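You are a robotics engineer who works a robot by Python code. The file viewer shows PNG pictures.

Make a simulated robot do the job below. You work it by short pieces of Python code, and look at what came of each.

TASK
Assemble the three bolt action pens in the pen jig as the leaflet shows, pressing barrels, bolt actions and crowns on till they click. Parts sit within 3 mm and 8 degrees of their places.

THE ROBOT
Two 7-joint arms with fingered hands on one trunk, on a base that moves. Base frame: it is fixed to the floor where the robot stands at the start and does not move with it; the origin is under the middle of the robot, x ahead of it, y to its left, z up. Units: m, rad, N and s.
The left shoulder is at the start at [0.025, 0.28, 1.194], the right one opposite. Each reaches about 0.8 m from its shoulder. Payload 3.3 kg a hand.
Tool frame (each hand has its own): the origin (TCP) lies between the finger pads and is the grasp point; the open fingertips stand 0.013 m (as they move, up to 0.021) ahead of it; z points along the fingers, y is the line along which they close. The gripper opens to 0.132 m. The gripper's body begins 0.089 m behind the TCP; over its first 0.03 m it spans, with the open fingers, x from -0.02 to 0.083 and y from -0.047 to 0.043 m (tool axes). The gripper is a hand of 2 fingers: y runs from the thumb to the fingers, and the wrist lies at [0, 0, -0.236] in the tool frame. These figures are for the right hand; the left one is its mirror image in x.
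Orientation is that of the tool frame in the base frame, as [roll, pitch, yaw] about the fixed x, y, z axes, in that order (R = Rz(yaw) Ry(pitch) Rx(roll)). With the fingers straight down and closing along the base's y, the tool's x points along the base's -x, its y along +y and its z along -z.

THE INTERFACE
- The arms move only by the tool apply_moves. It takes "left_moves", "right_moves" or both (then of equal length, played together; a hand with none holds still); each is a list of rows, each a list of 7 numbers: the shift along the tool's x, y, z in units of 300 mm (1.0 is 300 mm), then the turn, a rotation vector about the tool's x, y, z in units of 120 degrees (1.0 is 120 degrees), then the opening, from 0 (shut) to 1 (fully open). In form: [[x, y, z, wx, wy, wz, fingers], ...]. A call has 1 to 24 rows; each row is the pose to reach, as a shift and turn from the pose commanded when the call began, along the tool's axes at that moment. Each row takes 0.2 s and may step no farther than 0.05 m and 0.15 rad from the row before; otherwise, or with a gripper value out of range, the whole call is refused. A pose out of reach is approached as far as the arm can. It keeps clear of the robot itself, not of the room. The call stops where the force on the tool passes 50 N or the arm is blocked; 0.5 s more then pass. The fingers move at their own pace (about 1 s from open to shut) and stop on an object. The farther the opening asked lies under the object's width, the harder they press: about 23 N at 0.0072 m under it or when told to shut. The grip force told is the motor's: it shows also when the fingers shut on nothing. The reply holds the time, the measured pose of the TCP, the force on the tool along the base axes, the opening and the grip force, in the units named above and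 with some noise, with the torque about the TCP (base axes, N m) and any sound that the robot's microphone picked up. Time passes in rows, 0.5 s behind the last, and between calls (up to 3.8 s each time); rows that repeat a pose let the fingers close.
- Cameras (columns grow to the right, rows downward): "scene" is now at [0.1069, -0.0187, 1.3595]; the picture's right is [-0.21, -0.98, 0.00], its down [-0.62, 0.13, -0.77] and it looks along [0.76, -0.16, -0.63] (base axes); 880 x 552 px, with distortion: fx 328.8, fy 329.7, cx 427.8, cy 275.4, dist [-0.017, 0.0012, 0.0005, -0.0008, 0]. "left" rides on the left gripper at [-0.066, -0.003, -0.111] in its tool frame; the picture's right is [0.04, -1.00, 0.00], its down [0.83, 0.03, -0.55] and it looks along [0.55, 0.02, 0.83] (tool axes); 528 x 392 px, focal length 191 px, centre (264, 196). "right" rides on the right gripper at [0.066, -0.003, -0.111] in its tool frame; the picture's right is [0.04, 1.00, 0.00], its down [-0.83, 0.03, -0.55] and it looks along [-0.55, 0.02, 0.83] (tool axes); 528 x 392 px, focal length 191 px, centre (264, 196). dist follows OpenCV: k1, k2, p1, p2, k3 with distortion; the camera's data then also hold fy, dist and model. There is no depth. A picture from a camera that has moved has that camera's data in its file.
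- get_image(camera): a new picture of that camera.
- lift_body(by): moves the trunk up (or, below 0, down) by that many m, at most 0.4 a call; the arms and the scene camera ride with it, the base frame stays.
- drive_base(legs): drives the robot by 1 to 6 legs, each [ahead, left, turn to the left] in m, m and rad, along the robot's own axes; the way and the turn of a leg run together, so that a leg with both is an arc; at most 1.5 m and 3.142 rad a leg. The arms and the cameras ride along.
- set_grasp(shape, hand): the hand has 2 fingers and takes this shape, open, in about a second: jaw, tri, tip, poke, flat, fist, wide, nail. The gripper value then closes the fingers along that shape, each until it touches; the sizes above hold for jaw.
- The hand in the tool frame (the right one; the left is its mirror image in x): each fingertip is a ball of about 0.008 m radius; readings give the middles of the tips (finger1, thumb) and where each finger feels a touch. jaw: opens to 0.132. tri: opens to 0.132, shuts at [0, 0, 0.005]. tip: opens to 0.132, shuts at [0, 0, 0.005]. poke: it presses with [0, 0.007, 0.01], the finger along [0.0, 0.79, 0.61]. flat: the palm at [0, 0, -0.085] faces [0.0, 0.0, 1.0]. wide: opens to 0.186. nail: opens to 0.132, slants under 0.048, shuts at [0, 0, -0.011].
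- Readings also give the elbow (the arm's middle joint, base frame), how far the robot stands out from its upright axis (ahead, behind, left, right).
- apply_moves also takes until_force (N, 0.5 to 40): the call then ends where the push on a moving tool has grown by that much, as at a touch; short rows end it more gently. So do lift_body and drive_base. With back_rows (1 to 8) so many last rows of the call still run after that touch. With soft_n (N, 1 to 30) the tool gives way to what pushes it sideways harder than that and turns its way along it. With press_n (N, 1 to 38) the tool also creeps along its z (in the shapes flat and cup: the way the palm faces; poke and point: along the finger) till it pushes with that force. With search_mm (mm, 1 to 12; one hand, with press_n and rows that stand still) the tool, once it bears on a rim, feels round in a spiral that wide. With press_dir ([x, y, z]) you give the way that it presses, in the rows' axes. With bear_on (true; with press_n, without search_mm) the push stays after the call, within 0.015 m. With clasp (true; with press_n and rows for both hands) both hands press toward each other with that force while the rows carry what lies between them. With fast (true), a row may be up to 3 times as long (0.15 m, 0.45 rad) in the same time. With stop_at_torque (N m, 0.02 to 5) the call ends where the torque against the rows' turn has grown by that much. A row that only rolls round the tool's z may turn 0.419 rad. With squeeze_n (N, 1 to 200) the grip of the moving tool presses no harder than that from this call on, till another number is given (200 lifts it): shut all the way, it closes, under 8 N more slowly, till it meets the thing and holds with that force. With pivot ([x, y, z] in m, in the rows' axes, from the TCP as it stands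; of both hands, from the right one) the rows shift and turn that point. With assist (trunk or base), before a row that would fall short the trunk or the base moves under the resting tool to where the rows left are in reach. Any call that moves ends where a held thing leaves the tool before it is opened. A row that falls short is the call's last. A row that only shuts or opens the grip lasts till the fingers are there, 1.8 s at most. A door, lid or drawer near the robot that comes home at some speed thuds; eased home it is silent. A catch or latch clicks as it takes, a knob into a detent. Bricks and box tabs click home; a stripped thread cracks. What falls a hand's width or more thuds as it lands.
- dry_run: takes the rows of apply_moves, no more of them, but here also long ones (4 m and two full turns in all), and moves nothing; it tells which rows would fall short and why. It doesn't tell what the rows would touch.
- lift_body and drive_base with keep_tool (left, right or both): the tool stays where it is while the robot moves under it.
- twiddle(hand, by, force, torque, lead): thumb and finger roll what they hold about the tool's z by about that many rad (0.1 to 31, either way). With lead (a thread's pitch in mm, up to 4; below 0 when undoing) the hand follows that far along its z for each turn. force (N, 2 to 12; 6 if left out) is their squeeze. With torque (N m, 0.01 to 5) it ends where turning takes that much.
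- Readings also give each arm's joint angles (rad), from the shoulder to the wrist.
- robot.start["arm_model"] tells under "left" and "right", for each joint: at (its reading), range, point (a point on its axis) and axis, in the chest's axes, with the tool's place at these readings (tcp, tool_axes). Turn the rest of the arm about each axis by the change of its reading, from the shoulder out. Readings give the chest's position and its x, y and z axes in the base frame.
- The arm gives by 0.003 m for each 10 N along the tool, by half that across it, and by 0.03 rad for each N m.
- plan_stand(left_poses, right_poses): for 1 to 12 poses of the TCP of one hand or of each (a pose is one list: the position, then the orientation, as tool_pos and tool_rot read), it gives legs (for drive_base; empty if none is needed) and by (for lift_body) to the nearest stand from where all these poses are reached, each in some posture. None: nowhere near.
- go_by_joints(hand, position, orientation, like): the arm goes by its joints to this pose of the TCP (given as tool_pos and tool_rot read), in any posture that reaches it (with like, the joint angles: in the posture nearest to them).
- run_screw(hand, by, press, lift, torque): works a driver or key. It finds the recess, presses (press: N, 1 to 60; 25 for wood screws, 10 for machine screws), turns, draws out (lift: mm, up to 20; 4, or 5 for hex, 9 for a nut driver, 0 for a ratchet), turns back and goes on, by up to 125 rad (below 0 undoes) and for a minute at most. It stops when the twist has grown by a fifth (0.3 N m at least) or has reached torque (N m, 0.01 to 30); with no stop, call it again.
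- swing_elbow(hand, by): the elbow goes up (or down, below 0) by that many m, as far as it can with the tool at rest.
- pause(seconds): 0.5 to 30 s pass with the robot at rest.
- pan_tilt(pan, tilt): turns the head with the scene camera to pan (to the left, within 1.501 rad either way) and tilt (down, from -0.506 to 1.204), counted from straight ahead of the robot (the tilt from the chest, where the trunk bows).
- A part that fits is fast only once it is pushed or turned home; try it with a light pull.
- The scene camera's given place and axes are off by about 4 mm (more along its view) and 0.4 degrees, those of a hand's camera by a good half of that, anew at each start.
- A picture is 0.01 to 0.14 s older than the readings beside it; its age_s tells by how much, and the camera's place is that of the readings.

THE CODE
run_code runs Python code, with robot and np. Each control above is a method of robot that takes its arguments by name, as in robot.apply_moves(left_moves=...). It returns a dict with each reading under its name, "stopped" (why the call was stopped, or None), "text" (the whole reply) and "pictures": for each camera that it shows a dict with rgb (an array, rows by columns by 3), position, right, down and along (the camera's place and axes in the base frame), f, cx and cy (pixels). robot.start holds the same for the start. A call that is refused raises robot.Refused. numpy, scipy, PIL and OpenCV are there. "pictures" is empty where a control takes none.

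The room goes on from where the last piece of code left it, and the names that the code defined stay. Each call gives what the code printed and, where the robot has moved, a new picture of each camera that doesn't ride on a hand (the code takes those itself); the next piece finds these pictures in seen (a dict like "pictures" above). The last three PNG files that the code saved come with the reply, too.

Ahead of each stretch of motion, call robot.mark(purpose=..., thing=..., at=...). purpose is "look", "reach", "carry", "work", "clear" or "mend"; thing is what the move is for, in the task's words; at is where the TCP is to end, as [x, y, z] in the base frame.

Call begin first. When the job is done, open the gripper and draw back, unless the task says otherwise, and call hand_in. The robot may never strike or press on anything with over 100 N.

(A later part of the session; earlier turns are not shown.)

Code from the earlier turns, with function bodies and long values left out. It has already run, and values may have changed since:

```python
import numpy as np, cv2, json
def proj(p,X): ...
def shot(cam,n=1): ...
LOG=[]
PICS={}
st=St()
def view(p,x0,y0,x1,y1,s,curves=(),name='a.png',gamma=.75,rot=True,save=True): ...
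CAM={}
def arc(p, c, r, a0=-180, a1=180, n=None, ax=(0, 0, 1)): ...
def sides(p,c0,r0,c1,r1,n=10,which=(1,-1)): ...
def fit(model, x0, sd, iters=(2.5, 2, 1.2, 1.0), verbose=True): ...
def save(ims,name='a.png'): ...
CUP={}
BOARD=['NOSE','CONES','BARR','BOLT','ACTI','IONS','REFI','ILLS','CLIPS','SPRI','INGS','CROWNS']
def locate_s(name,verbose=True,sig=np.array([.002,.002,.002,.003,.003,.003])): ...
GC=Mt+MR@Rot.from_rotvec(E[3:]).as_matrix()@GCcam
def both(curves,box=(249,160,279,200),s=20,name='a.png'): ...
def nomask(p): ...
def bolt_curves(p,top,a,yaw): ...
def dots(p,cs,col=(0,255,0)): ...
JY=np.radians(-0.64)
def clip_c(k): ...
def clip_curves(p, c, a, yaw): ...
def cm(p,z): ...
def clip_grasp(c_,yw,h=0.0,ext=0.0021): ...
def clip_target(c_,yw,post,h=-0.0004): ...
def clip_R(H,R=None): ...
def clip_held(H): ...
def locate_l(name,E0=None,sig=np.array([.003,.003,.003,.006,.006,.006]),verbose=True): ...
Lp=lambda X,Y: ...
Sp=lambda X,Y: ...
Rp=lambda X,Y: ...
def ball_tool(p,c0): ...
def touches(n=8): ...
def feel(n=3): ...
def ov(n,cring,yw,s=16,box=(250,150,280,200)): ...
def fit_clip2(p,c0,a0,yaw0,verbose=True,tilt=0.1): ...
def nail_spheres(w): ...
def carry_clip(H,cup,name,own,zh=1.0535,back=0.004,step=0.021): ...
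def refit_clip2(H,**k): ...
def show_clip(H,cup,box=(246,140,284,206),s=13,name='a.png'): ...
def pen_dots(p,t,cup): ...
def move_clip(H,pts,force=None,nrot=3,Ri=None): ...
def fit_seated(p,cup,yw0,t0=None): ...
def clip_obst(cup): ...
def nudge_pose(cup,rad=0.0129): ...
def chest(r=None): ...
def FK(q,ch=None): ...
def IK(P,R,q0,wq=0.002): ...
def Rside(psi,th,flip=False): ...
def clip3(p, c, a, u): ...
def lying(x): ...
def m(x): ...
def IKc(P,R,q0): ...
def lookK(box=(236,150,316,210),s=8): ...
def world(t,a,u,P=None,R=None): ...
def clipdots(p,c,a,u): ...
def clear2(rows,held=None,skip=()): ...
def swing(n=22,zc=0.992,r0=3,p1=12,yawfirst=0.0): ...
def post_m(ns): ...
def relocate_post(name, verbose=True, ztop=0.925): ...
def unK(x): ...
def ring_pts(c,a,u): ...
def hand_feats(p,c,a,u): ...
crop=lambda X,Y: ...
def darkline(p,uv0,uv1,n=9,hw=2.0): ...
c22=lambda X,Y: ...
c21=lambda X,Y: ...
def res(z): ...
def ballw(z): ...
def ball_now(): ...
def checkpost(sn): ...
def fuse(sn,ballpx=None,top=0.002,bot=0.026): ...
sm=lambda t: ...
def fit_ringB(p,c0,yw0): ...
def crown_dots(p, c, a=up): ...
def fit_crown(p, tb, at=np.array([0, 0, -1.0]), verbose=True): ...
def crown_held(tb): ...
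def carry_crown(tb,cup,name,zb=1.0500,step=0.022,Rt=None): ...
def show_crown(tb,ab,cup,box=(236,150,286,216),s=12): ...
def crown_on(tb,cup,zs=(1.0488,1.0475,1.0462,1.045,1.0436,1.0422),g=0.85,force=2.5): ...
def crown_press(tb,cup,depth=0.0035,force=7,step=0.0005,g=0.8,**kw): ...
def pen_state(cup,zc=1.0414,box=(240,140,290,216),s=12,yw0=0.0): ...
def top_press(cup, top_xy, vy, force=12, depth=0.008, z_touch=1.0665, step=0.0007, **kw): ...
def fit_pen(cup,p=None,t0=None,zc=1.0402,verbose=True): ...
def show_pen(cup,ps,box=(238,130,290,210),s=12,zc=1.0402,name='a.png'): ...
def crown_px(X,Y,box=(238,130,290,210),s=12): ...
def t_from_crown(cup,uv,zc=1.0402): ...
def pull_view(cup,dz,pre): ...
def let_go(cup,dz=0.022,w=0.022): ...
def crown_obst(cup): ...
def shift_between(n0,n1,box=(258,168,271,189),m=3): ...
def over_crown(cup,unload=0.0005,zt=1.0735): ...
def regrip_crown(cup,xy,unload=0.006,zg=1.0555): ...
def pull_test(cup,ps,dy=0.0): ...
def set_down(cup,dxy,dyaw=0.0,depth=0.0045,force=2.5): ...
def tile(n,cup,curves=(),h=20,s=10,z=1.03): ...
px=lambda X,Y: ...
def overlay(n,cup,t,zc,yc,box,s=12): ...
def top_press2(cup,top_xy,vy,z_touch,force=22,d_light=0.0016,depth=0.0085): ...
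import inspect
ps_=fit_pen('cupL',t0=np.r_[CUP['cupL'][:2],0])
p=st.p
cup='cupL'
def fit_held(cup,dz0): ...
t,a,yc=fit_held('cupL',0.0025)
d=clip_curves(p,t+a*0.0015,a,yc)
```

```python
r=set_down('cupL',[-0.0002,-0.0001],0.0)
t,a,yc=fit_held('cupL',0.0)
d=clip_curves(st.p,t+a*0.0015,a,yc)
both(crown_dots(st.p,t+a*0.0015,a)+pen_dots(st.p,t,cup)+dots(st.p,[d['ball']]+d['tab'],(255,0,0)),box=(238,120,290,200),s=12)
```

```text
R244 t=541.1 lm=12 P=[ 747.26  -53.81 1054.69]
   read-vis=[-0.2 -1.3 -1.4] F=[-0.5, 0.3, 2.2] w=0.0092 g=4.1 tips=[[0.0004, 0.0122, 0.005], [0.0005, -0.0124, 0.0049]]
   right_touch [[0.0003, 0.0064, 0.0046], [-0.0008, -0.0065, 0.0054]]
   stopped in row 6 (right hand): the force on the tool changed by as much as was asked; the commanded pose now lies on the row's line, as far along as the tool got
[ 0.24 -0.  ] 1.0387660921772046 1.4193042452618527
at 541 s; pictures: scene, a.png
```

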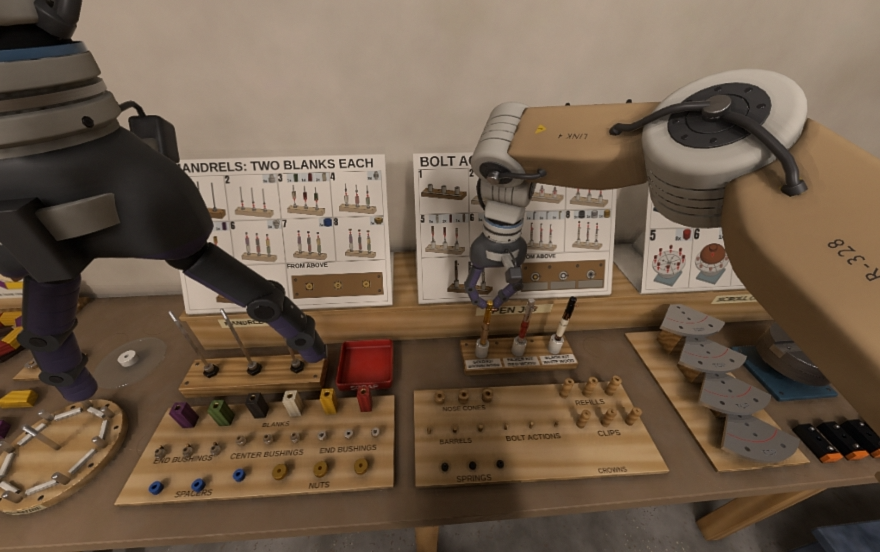

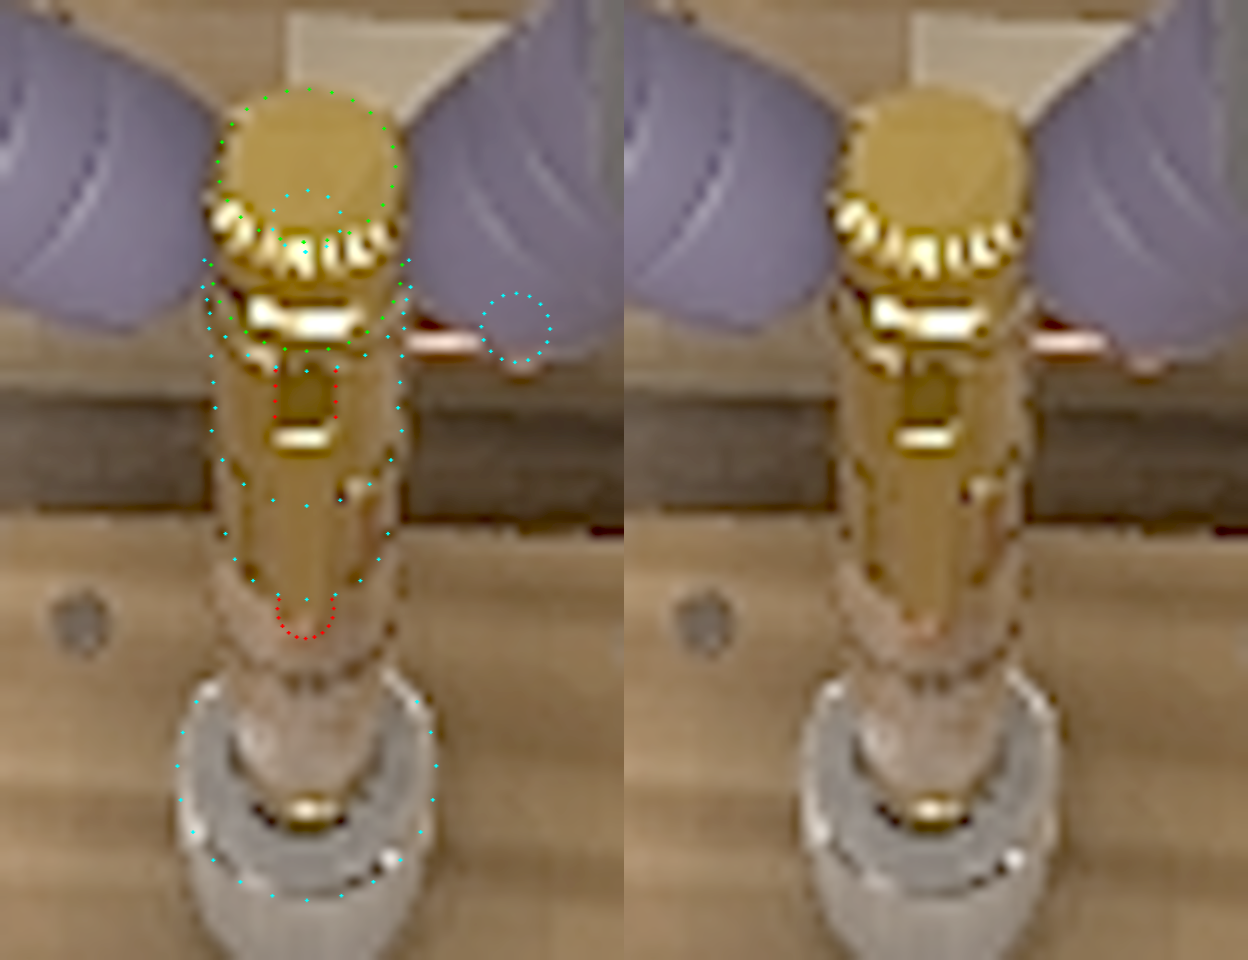

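```python
r=let_go('cupL')
ps_=fit_pen('cupL',t0=np.r_[CUP['cupL'][:2],0]); show_pen('cupL',ps_,box=(238,135,290,215))
p=shot('right',8)
save(view(p,150,110,330,250,7,save=False,gamma=.6),'b.png')
```

```text
R245 t=542.9 lm=13 P=[ 747.73  -52.88 1076.72] err=[0.47 0.93 0.03] rerr=[ 1.5 -1.2  0.6]
   read-vis=[-0.5 -1.6 -1.4] F=[-0.6, 0.9, 0.1] w=0.0223 g=0.0 tips=[[0.0, 0.0188, 0.0054], [-0.0001, -0.02, 0.0049]]
cupL top off [-0.25 -0.02] clip yaw -1.7 handle yaw -1.5
at 543 s; pictures: scene, a.png, b.png
```

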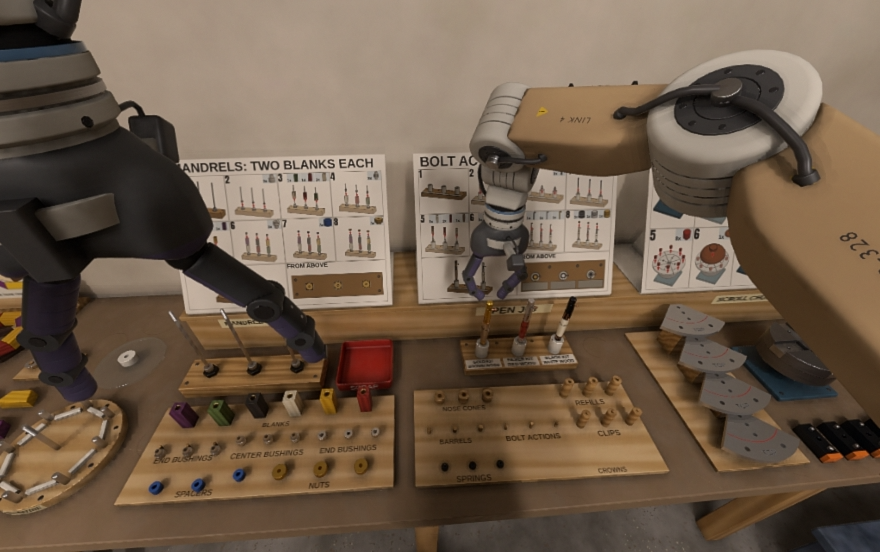

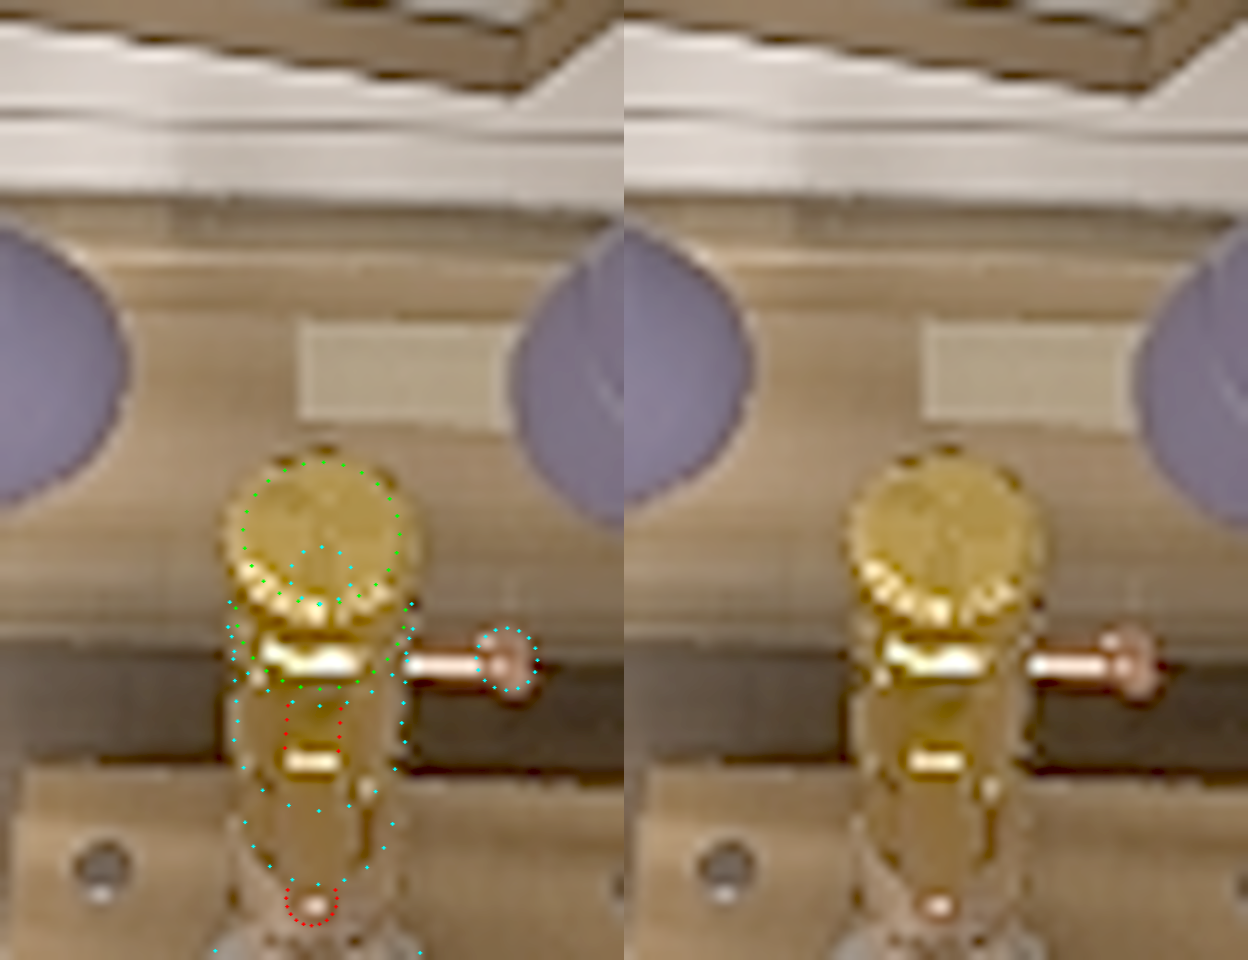

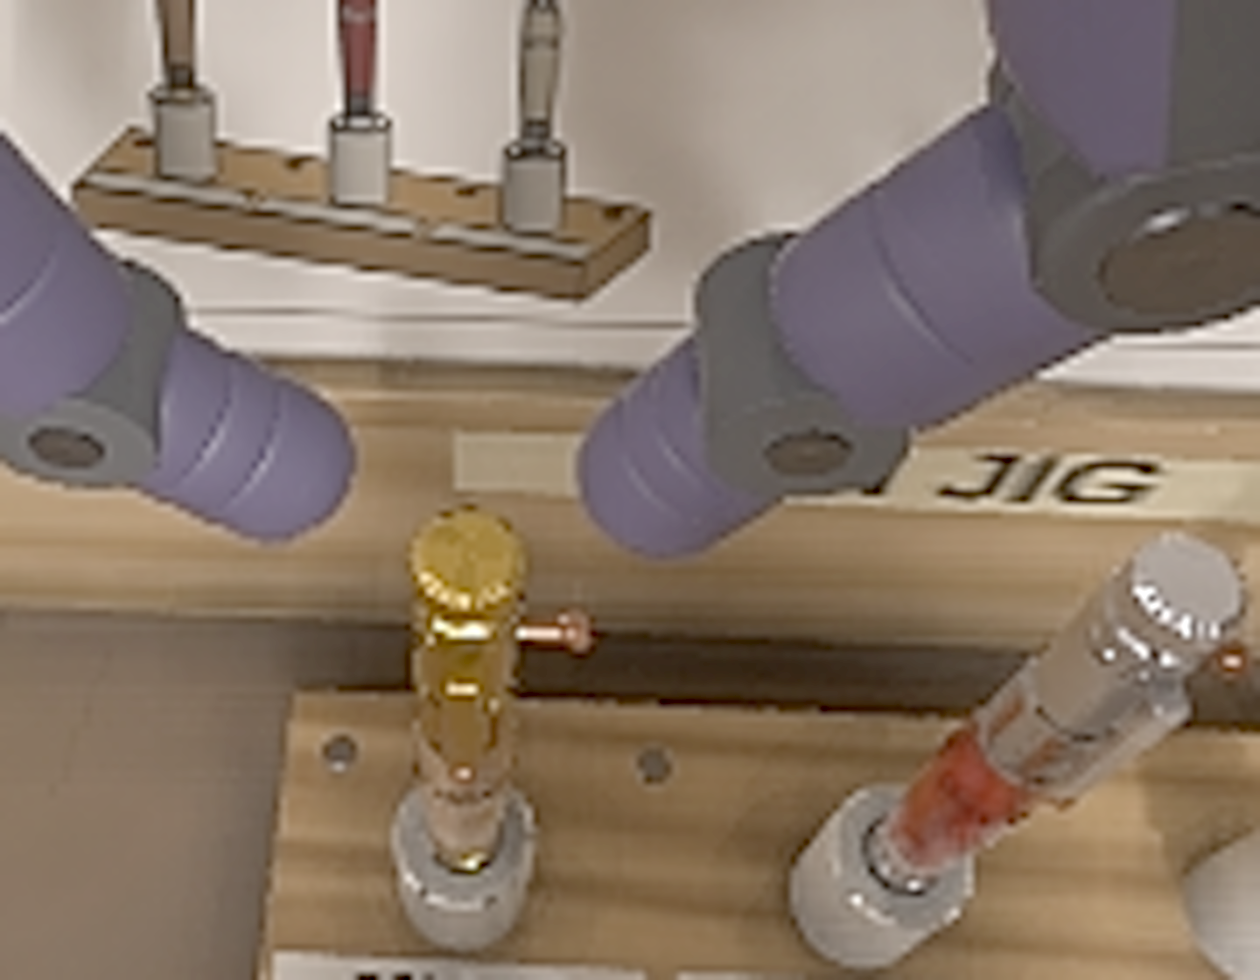

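```python
def ov2(n,cup,t=None,zc=1.0402,yc=JY,yh=JY,h=22,s=14,z=1.035):
    p=CAM[n]; t=np.r_[CUP[cup][:2],1.0387] if t is None else t
    a=t-np.r_[CUP[cup][:2],0.925]; a/=np.linalg.norm(a)
    uv=proj(p,[np.r_[CUP[cup][:2],z]])[0]; c=np.round(uv).astype(int); box=(c[0]-h,c[1]-h,c[0]+h,c[1]+h)
    d=clip_curves(p,t+a*0.0015,a,yc); cs=bolt_curves(p,t,a,yh)
    u=np.array([-np.cos(yc),-np.sin(yc),0]); v=np.cross(a,u)
    cor=t+a*0.0012+u*0.0108+np.linspace(-0.0016,0.0016,4)[:,None]*v
    cur=crown_dots(p,t+a*(zc-1.0387),a)+dots(p,[cs[3]],(0,255,255))+dots(p,[d['ball'],cor],(255,0,0))
    return np.vstack([view(p,*box,s,cur,save=False,gamma=.55),view(p,*box,s,save=False,gamma=.55)])
save(np.hstack([ov2('R245','cupM',s=11),ov2('R242','cupM',s=11),ov2('R245','cupR',s=11)]))
```

```text
at 543 s; pictures: a.png
```

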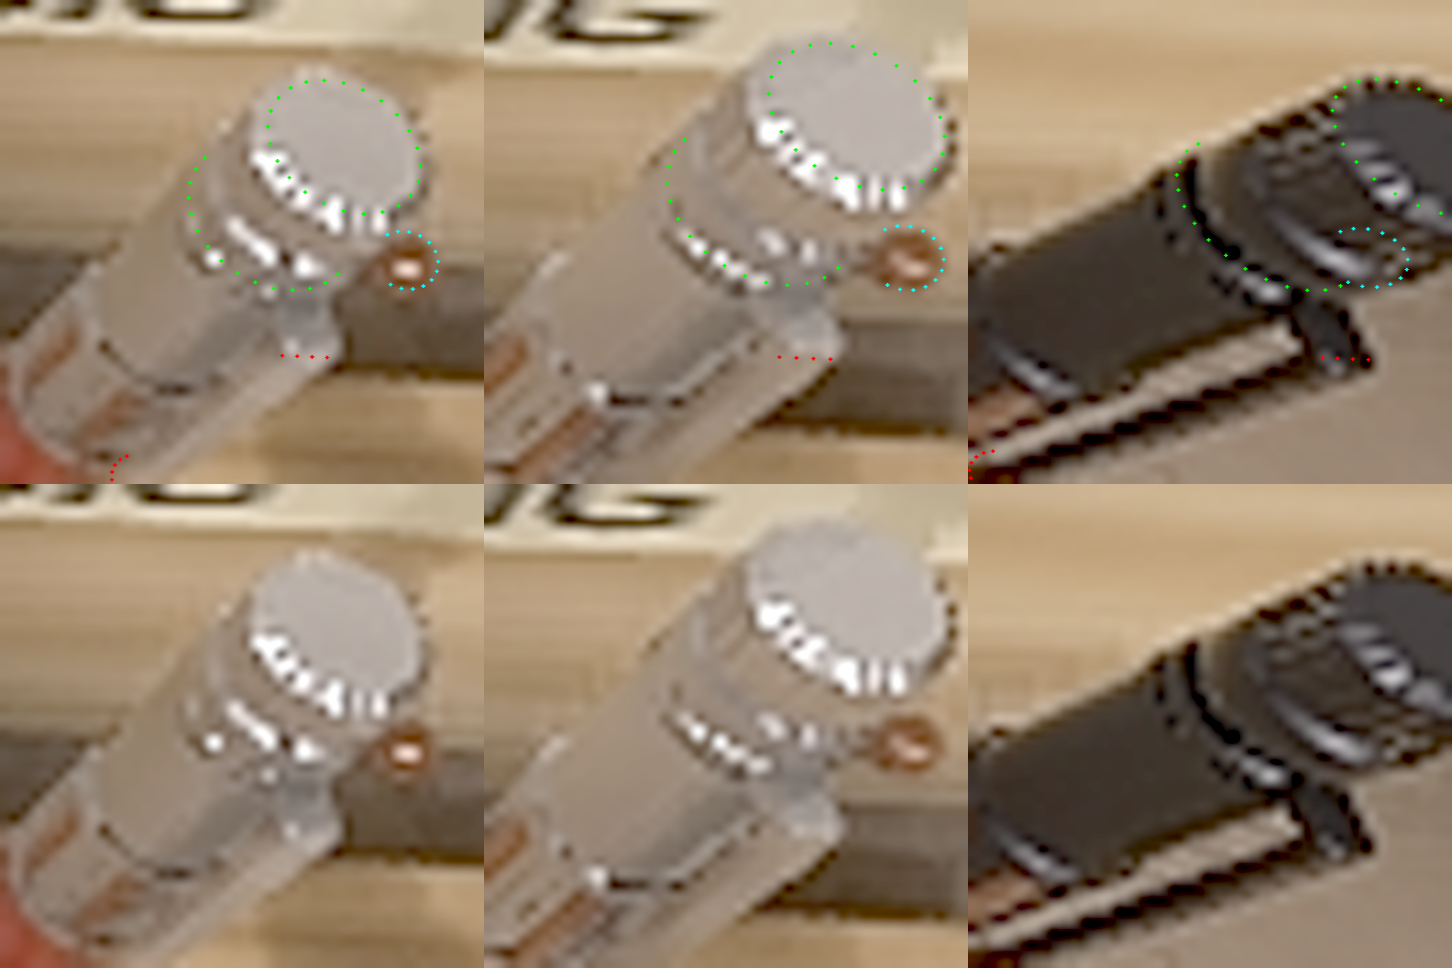

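```python
for L in LOG:
    n=int(L['name'][1:])
    if n>=200: print(L['name'],round(L['t'],1),(L['vP']*1000).round(1),L['F'],round(L['w'],4))
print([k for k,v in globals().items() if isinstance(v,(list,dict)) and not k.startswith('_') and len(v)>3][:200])
```

```text
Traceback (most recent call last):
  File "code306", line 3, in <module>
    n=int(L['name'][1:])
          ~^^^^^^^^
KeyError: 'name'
at 543 s; pictures: none, as the robot has not moved
```

```python
for L in LOG:
    if 'name' not in L or 'vP' not in L: continue
    n=int(L['name'][1:])
    if n>=200: print(L['name'],round(L['t'],1),(L['vP']*1000).round(1),L['F'],round(L['w'],4))
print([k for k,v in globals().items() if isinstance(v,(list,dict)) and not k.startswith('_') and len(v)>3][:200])
```

```text
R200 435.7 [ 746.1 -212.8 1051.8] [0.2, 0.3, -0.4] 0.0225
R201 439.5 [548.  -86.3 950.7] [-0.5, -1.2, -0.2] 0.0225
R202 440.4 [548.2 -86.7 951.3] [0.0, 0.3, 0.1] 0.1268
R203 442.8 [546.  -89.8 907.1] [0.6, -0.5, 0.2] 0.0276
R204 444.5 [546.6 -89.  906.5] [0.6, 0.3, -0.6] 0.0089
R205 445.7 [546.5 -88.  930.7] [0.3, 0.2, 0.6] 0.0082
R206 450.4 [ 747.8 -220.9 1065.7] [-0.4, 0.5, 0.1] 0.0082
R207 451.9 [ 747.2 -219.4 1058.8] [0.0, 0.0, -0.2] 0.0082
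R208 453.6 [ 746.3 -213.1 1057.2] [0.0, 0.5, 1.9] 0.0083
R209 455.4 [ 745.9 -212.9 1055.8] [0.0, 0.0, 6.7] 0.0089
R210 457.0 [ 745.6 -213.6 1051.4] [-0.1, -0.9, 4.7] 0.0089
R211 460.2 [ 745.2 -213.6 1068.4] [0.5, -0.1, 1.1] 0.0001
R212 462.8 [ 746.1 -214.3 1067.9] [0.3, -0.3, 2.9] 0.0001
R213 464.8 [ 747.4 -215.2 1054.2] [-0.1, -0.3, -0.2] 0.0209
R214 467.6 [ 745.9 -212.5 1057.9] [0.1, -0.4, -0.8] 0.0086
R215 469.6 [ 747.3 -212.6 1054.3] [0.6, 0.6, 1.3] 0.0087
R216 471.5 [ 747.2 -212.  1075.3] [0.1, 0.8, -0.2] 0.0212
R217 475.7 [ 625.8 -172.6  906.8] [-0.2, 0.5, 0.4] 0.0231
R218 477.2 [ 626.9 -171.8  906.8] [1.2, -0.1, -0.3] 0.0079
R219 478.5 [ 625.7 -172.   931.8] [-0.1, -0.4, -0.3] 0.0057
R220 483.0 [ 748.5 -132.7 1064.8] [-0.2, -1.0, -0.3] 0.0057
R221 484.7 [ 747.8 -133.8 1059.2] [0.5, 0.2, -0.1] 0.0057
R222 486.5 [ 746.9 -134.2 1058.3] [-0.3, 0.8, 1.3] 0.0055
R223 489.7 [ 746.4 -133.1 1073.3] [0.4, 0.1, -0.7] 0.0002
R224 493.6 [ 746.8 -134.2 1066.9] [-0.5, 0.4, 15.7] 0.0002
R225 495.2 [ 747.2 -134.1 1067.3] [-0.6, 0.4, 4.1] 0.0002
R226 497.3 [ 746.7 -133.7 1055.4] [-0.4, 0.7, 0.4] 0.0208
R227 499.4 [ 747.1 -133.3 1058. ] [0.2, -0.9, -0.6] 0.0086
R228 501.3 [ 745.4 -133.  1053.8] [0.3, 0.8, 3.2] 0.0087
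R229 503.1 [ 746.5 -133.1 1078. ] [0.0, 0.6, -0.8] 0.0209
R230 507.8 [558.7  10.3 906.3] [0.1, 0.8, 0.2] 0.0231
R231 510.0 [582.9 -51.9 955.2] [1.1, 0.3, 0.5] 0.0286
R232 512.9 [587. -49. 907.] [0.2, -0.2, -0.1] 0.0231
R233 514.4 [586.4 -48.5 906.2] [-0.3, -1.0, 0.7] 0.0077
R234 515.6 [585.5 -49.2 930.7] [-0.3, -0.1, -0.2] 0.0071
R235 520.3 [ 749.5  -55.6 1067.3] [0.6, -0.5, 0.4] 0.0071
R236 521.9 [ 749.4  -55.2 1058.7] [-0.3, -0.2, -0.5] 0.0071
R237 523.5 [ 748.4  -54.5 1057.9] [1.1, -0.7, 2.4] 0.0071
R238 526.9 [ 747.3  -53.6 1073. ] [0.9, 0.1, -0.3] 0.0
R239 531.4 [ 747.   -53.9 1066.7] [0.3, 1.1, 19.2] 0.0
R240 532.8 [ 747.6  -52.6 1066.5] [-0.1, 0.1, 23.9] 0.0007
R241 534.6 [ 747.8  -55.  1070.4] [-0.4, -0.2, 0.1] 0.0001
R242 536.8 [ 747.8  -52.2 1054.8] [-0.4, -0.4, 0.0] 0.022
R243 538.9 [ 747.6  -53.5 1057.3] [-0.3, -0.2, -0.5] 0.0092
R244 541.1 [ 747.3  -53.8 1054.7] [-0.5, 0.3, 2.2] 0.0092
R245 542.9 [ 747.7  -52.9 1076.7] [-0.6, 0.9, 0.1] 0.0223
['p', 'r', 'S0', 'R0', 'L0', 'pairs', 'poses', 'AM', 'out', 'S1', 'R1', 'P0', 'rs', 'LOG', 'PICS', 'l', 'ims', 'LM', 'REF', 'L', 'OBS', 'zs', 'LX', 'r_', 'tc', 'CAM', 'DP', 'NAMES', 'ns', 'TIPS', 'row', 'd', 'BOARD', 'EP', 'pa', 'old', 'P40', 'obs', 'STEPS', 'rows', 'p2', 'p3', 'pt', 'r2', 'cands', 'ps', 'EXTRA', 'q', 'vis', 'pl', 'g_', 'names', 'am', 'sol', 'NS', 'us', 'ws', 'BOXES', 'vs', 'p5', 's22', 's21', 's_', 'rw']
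at 543 s; pictures: none, as the robot has not moved
```

```python
def t3(n,cup,h=13,s=11,z=1.040,hv=20):
    p=CAM[n]; uv=proj(p,[np.r_[CUP[cup][:2],z]])[0]; c=np.round(uv).astype(int)
    im=view(p,c[0]-h,c[1]-hv,c[0]+h,c[1]+hv,s,save=False,gamma=.5).copy()
    cv2.putText(im,n,(4,18),0,0.6,(255,255,255),2); return im
save([np.hstack([t3('R213','cupR'),t3('R226','cupM'),t3('R242','cupL'),t3('R214','cupR'),t3('R227','cupM')]),
      np.hstack([t3('R216','cupR'),t3('R229','cupM'),t3('R245','cupL'),t3('R223','cupM'),t3('R238','cupL')])])
```

```text
at 543 s; pictures: a.png
```

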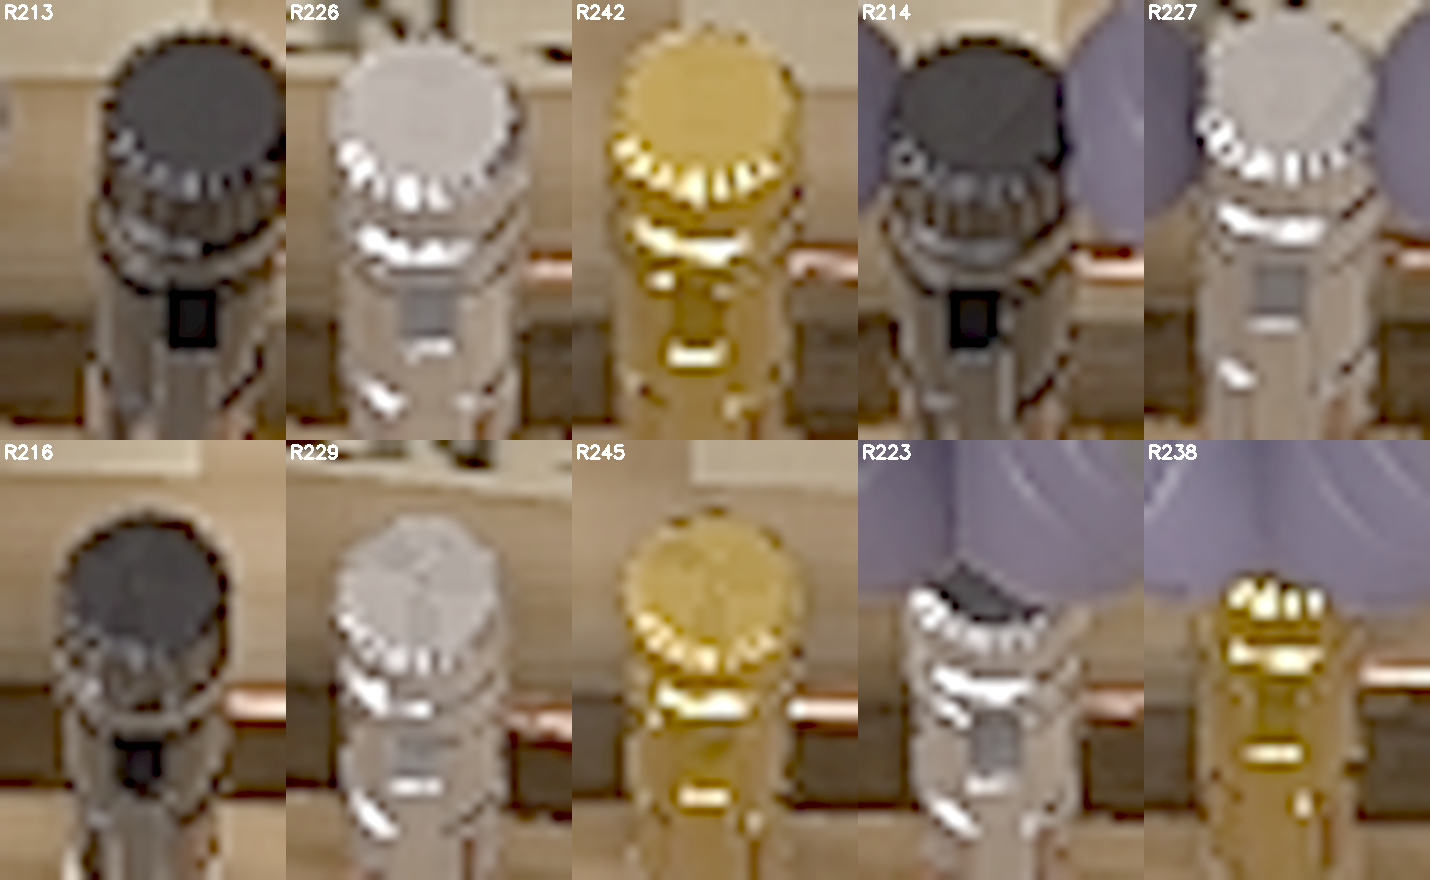

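```python
for L in LOG:
    if 'name' not in L or 'vP' not in L: continue
    n=int(L['name'][1:])
    if 60<=n<200 and L['vP'][0]>0.73: print(L['name'],round(L['t'],1),(L['vP']*1000).round(1),L['F'],round(L['w'],4))
print(BOARD)
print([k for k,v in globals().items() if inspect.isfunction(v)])
```

```text
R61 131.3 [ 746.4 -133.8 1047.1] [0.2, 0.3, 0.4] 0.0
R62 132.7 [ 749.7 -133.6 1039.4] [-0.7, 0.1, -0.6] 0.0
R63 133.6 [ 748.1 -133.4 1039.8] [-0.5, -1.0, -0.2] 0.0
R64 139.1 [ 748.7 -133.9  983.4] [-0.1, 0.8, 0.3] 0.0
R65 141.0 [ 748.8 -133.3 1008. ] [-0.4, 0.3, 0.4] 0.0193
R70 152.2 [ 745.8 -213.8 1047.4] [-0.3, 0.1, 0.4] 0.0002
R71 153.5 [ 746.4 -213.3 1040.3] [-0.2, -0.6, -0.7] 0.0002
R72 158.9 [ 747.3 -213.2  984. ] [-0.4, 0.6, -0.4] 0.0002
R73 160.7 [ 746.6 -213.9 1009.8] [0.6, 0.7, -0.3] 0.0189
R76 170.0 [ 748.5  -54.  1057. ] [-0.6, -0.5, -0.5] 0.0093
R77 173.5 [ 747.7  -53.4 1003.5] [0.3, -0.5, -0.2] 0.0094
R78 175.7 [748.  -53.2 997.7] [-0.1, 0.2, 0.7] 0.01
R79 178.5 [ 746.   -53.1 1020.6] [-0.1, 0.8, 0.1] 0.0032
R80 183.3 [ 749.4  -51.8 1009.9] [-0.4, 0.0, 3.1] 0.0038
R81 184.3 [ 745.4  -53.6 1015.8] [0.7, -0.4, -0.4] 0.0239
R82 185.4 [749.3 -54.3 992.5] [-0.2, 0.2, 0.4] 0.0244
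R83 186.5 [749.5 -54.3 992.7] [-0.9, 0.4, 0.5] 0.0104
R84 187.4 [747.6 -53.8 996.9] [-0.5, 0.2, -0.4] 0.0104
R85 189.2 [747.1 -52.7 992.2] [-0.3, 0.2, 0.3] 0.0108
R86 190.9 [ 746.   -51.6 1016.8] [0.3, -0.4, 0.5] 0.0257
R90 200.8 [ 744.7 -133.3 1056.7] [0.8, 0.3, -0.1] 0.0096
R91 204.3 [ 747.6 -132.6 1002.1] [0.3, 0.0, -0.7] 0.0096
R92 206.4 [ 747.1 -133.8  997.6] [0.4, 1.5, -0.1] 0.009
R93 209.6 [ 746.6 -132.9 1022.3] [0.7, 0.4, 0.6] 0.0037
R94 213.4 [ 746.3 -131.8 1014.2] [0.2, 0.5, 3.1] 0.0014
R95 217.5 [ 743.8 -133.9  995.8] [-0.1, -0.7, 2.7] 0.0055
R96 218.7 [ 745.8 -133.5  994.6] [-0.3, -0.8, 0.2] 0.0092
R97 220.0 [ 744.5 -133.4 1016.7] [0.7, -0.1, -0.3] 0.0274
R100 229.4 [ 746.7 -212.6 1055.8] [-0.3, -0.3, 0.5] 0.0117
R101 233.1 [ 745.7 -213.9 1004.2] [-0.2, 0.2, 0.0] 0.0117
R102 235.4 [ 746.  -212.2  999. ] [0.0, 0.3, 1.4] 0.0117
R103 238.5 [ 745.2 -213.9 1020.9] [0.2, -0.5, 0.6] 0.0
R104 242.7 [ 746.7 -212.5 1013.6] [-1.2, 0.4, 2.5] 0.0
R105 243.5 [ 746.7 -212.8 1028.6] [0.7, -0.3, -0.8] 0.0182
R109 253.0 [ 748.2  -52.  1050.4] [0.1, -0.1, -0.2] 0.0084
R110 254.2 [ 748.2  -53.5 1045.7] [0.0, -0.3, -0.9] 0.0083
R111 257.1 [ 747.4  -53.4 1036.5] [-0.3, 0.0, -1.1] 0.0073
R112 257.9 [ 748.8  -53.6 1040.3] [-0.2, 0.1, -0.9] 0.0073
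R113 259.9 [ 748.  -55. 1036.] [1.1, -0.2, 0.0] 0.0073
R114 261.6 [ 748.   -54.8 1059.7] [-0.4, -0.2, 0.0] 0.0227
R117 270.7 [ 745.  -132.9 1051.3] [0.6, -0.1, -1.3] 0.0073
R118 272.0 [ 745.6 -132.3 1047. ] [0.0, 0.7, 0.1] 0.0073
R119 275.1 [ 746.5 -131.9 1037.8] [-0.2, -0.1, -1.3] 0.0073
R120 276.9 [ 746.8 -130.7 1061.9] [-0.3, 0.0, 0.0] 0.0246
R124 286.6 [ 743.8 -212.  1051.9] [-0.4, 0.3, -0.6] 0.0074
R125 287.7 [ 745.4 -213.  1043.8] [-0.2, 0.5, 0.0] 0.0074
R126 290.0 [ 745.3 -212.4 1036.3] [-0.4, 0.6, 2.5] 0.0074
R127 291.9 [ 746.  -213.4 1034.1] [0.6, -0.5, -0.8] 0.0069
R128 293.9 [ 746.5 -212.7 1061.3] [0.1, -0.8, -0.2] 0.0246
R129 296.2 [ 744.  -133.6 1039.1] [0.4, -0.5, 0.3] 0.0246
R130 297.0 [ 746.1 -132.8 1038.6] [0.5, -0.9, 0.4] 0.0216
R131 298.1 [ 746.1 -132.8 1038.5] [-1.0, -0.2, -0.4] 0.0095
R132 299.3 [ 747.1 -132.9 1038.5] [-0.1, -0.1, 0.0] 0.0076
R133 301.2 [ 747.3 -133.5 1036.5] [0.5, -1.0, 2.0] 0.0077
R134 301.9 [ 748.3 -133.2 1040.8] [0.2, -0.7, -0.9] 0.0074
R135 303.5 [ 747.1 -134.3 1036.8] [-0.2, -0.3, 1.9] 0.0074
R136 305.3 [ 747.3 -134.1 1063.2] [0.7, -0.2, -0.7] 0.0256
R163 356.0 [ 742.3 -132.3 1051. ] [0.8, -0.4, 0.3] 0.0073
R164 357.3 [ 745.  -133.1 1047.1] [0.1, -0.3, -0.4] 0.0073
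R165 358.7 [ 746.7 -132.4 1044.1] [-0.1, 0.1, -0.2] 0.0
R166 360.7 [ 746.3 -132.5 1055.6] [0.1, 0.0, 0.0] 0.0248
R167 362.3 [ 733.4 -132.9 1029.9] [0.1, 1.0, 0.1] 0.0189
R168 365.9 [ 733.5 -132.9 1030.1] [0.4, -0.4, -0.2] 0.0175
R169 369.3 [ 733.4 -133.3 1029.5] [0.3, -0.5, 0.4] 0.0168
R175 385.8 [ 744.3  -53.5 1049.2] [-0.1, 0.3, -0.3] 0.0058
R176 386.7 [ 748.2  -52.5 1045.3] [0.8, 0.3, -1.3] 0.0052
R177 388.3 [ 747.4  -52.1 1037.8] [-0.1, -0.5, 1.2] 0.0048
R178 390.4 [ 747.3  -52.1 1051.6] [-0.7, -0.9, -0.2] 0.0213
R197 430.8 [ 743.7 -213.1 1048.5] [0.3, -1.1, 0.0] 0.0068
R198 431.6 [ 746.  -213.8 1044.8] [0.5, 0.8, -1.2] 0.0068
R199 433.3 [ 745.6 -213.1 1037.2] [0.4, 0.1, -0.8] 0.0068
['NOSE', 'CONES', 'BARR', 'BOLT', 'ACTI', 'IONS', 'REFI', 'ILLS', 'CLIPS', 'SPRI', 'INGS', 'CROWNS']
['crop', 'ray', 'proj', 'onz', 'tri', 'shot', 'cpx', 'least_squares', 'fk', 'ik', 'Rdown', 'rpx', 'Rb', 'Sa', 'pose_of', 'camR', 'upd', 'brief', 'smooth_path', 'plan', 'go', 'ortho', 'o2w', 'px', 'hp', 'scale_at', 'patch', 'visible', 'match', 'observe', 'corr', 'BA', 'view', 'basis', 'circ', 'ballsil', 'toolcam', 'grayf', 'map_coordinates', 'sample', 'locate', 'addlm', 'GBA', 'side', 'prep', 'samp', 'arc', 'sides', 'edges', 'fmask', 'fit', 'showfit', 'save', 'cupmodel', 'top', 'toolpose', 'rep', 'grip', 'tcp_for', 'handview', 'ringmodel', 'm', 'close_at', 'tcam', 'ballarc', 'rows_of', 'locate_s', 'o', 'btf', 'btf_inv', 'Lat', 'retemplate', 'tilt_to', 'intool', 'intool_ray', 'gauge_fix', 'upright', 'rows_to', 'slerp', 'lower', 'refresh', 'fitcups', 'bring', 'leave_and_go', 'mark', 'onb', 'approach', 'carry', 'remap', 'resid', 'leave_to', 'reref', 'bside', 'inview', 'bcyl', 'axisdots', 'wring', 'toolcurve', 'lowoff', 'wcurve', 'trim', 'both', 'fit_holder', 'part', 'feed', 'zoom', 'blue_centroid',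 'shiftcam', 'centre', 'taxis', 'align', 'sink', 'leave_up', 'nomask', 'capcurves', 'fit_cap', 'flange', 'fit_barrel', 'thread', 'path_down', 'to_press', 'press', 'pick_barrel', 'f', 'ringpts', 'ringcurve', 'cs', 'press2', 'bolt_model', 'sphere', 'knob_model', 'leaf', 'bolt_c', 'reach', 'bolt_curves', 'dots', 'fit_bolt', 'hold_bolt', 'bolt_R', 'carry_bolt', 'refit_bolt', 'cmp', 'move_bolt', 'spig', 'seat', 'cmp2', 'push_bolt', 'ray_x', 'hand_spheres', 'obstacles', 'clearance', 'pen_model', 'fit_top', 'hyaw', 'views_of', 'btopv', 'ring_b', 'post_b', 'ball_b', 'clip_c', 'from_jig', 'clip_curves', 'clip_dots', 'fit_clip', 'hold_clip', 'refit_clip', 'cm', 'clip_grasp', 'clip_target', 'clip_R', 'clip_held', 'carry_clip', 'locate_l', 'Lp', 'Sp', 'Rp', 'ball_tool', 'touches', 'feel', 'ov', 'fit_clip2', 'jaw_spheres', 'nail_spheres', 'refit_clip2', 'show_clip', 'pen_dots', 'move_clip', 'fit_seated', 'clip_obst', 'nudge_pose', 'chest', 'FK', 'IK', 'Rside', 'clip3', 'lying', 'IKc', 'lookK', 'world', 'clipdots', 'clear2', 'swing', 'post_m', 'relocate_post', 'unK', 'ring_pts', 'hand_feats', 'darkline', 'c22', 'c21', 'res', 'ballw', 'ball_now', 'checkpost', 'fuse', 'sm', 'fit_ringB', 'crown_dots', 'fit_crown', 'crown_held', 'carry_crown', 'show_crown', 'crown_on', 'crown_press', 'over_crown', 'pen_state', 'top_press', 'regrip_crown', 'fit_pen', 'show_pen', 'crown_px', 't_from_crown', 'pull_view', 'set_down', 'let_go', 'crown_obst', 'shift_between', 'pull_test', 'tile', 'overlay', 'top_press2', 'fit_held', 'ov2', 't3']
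at 543 s; pictures: none, as the robot has not moved
```

```python
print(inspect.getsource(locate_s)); 
PICS['S31']=shot('scene',16)
ps=locate_s('S31') if 'name' in inspect.signature(locate_s).parameters else None
print(type(ps))
```

```text
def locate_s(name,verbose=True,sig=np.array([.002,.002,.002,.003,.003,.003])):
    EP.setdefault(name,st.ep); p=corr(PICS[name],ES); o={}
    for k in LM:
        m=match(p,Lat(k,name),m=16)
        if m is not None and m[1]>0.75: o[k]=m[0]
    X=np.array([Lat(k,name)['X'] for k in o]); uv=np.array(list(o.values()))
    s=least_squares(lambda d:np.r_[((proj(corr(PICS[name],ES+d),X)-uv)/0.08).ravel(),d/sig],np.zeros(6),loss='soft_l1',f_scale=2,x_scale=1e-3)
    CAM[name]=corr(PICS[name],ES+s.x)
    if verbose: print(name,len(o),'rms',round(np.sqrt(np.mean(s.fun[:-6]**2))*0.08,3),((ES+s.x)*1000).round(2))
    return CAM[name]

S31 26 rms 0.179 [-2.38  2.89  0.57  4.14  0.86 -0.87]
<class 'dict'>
at 543 s; pictures: none, as the robot has not moved
```

```python
p=CAM['S31']; print(p['position'],p['along'])
def sview(p,cup,s=20,h=11,hv=18,z=1.036,over=True):
    t=np.r_[CUP[cup][:2],1.0387]; a=np.array([0,0,1.])
    uv=proj(p,[np.r_[CUP[cup][:2],z]])[0]; c=np.round(uv).astype(int); box=(c[0]-h,c[1]-hv,c[0]+h,c[1]+hv)
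    d=clip_curves(p,t+a*0.0015,a,JY); cs=bolt_curves(p,t,a,JY)
    cur=crown_dots(p,t+a*0.0015,a)+dots(p,[cs[3],cs[1]],(0,255,255))+dots(p,[d['ball']],(255,0,0))
    return view(p,*box,s,cur if over else (),save=False,gamma=.55,rot=False)
save(np.hstack([sview(p,c) for c in ('cupL','cupM','cupR')]),'a.png')
save(np.hstack([sview(p,c,over=False) for c in ('cupL','cupM','cupR')]),'b.png')
for c in ('cupL','cupM','cupR'): print(proj(p,[np.r_[CUP[c][:2],1.0523],np.r_[CUP[c][:2],1.0533]]))
```

```text
[0.315  0.0968 1.474 ] [ 0.7741 -0.0634 -0.6299]
[[489.3877 301.5386]
 [489.4524 301.1458]]
[[531.4079 299.5774]
 [531.5149 299.1858]]
[[572.7108 297.5341]
 [572.8585 297.144 ]]
at 543 s; pictures: a.png, b.png
```

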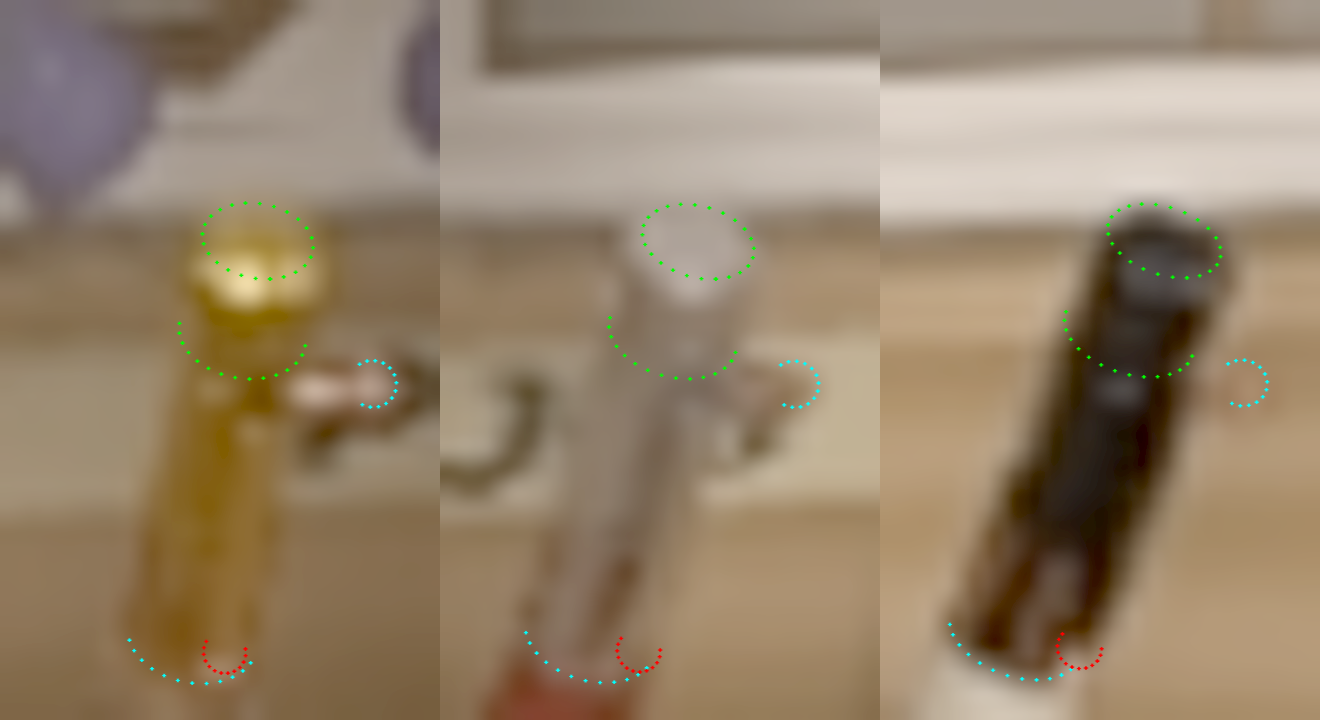

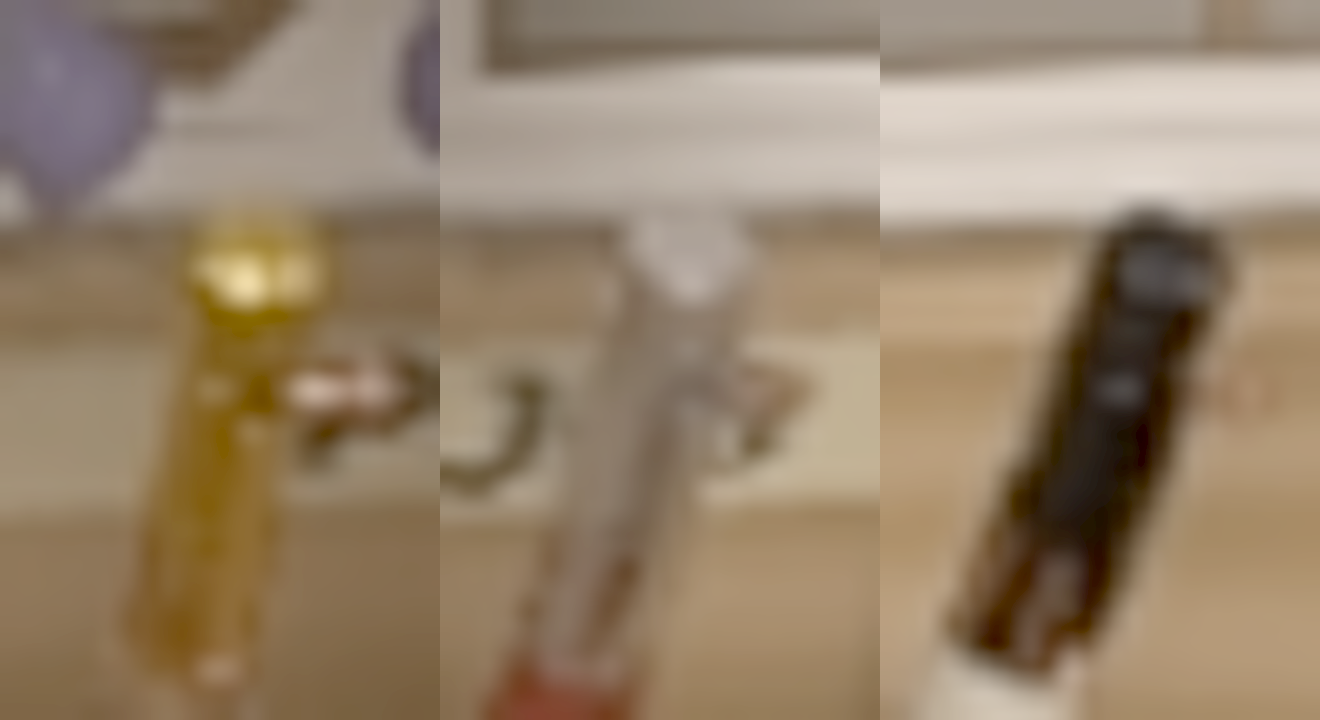

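```python
def ov3(n,cup,s=14,h=17,z=1.041,over=True):
    p=CAM[n]; t=np.r_[CUP[cup][:2],1.0387]; a=np.array([0,0,1.])
    uv=proj(p,[np.r_[CUP[cup][:2],z]])[0]; c=np.round(uv).astype(int); box=(c[0]-h,c[1]-h,c[0]+h,c[1]+h)
    u=np.array([-1.,0,0]); v=np.cross(a,u)
    cor=t+a*0.0012+u*0.0108+np.linspace(-0.0016,0.0016,4)[:,None]*v
    cur=crown_dots(p,t+a*0.0015,a)+dots(p,[bolt_curves(p,t,a,JY)[3],arc(p,t,0.0065,-90,90,12,ax=a)],(0,255,255))+dots(p,[cor],(255,0,0))
    im=view(p,*box,s,cur if over else (),save=False,gamma=.5).copy(); cv2.putText(im,n,(4,18),0,0.6,(255,255,255),2); return im
save([np.hstack([ov3('R226','cupR'),ov3('R228','cupR'),ov3('R229','cupR')]),np.hstack([ov3('R242','cupM'),ov3('R244','cupM'),ov3('R245','cupM')])],'a.png')
save([np.hstack([ov3('R226','cupR',over=False),ov3('R228','cupR',over=False),ov3('R229','cupR',over=False)]),np.hstack([ov3('R242','cupM',over=False),ov3('R244','cupM',over=False),ov3('R245','cupM',over=False)])],'b.png')
```

```text
at 543 s; pictures: a.png, b.png
```

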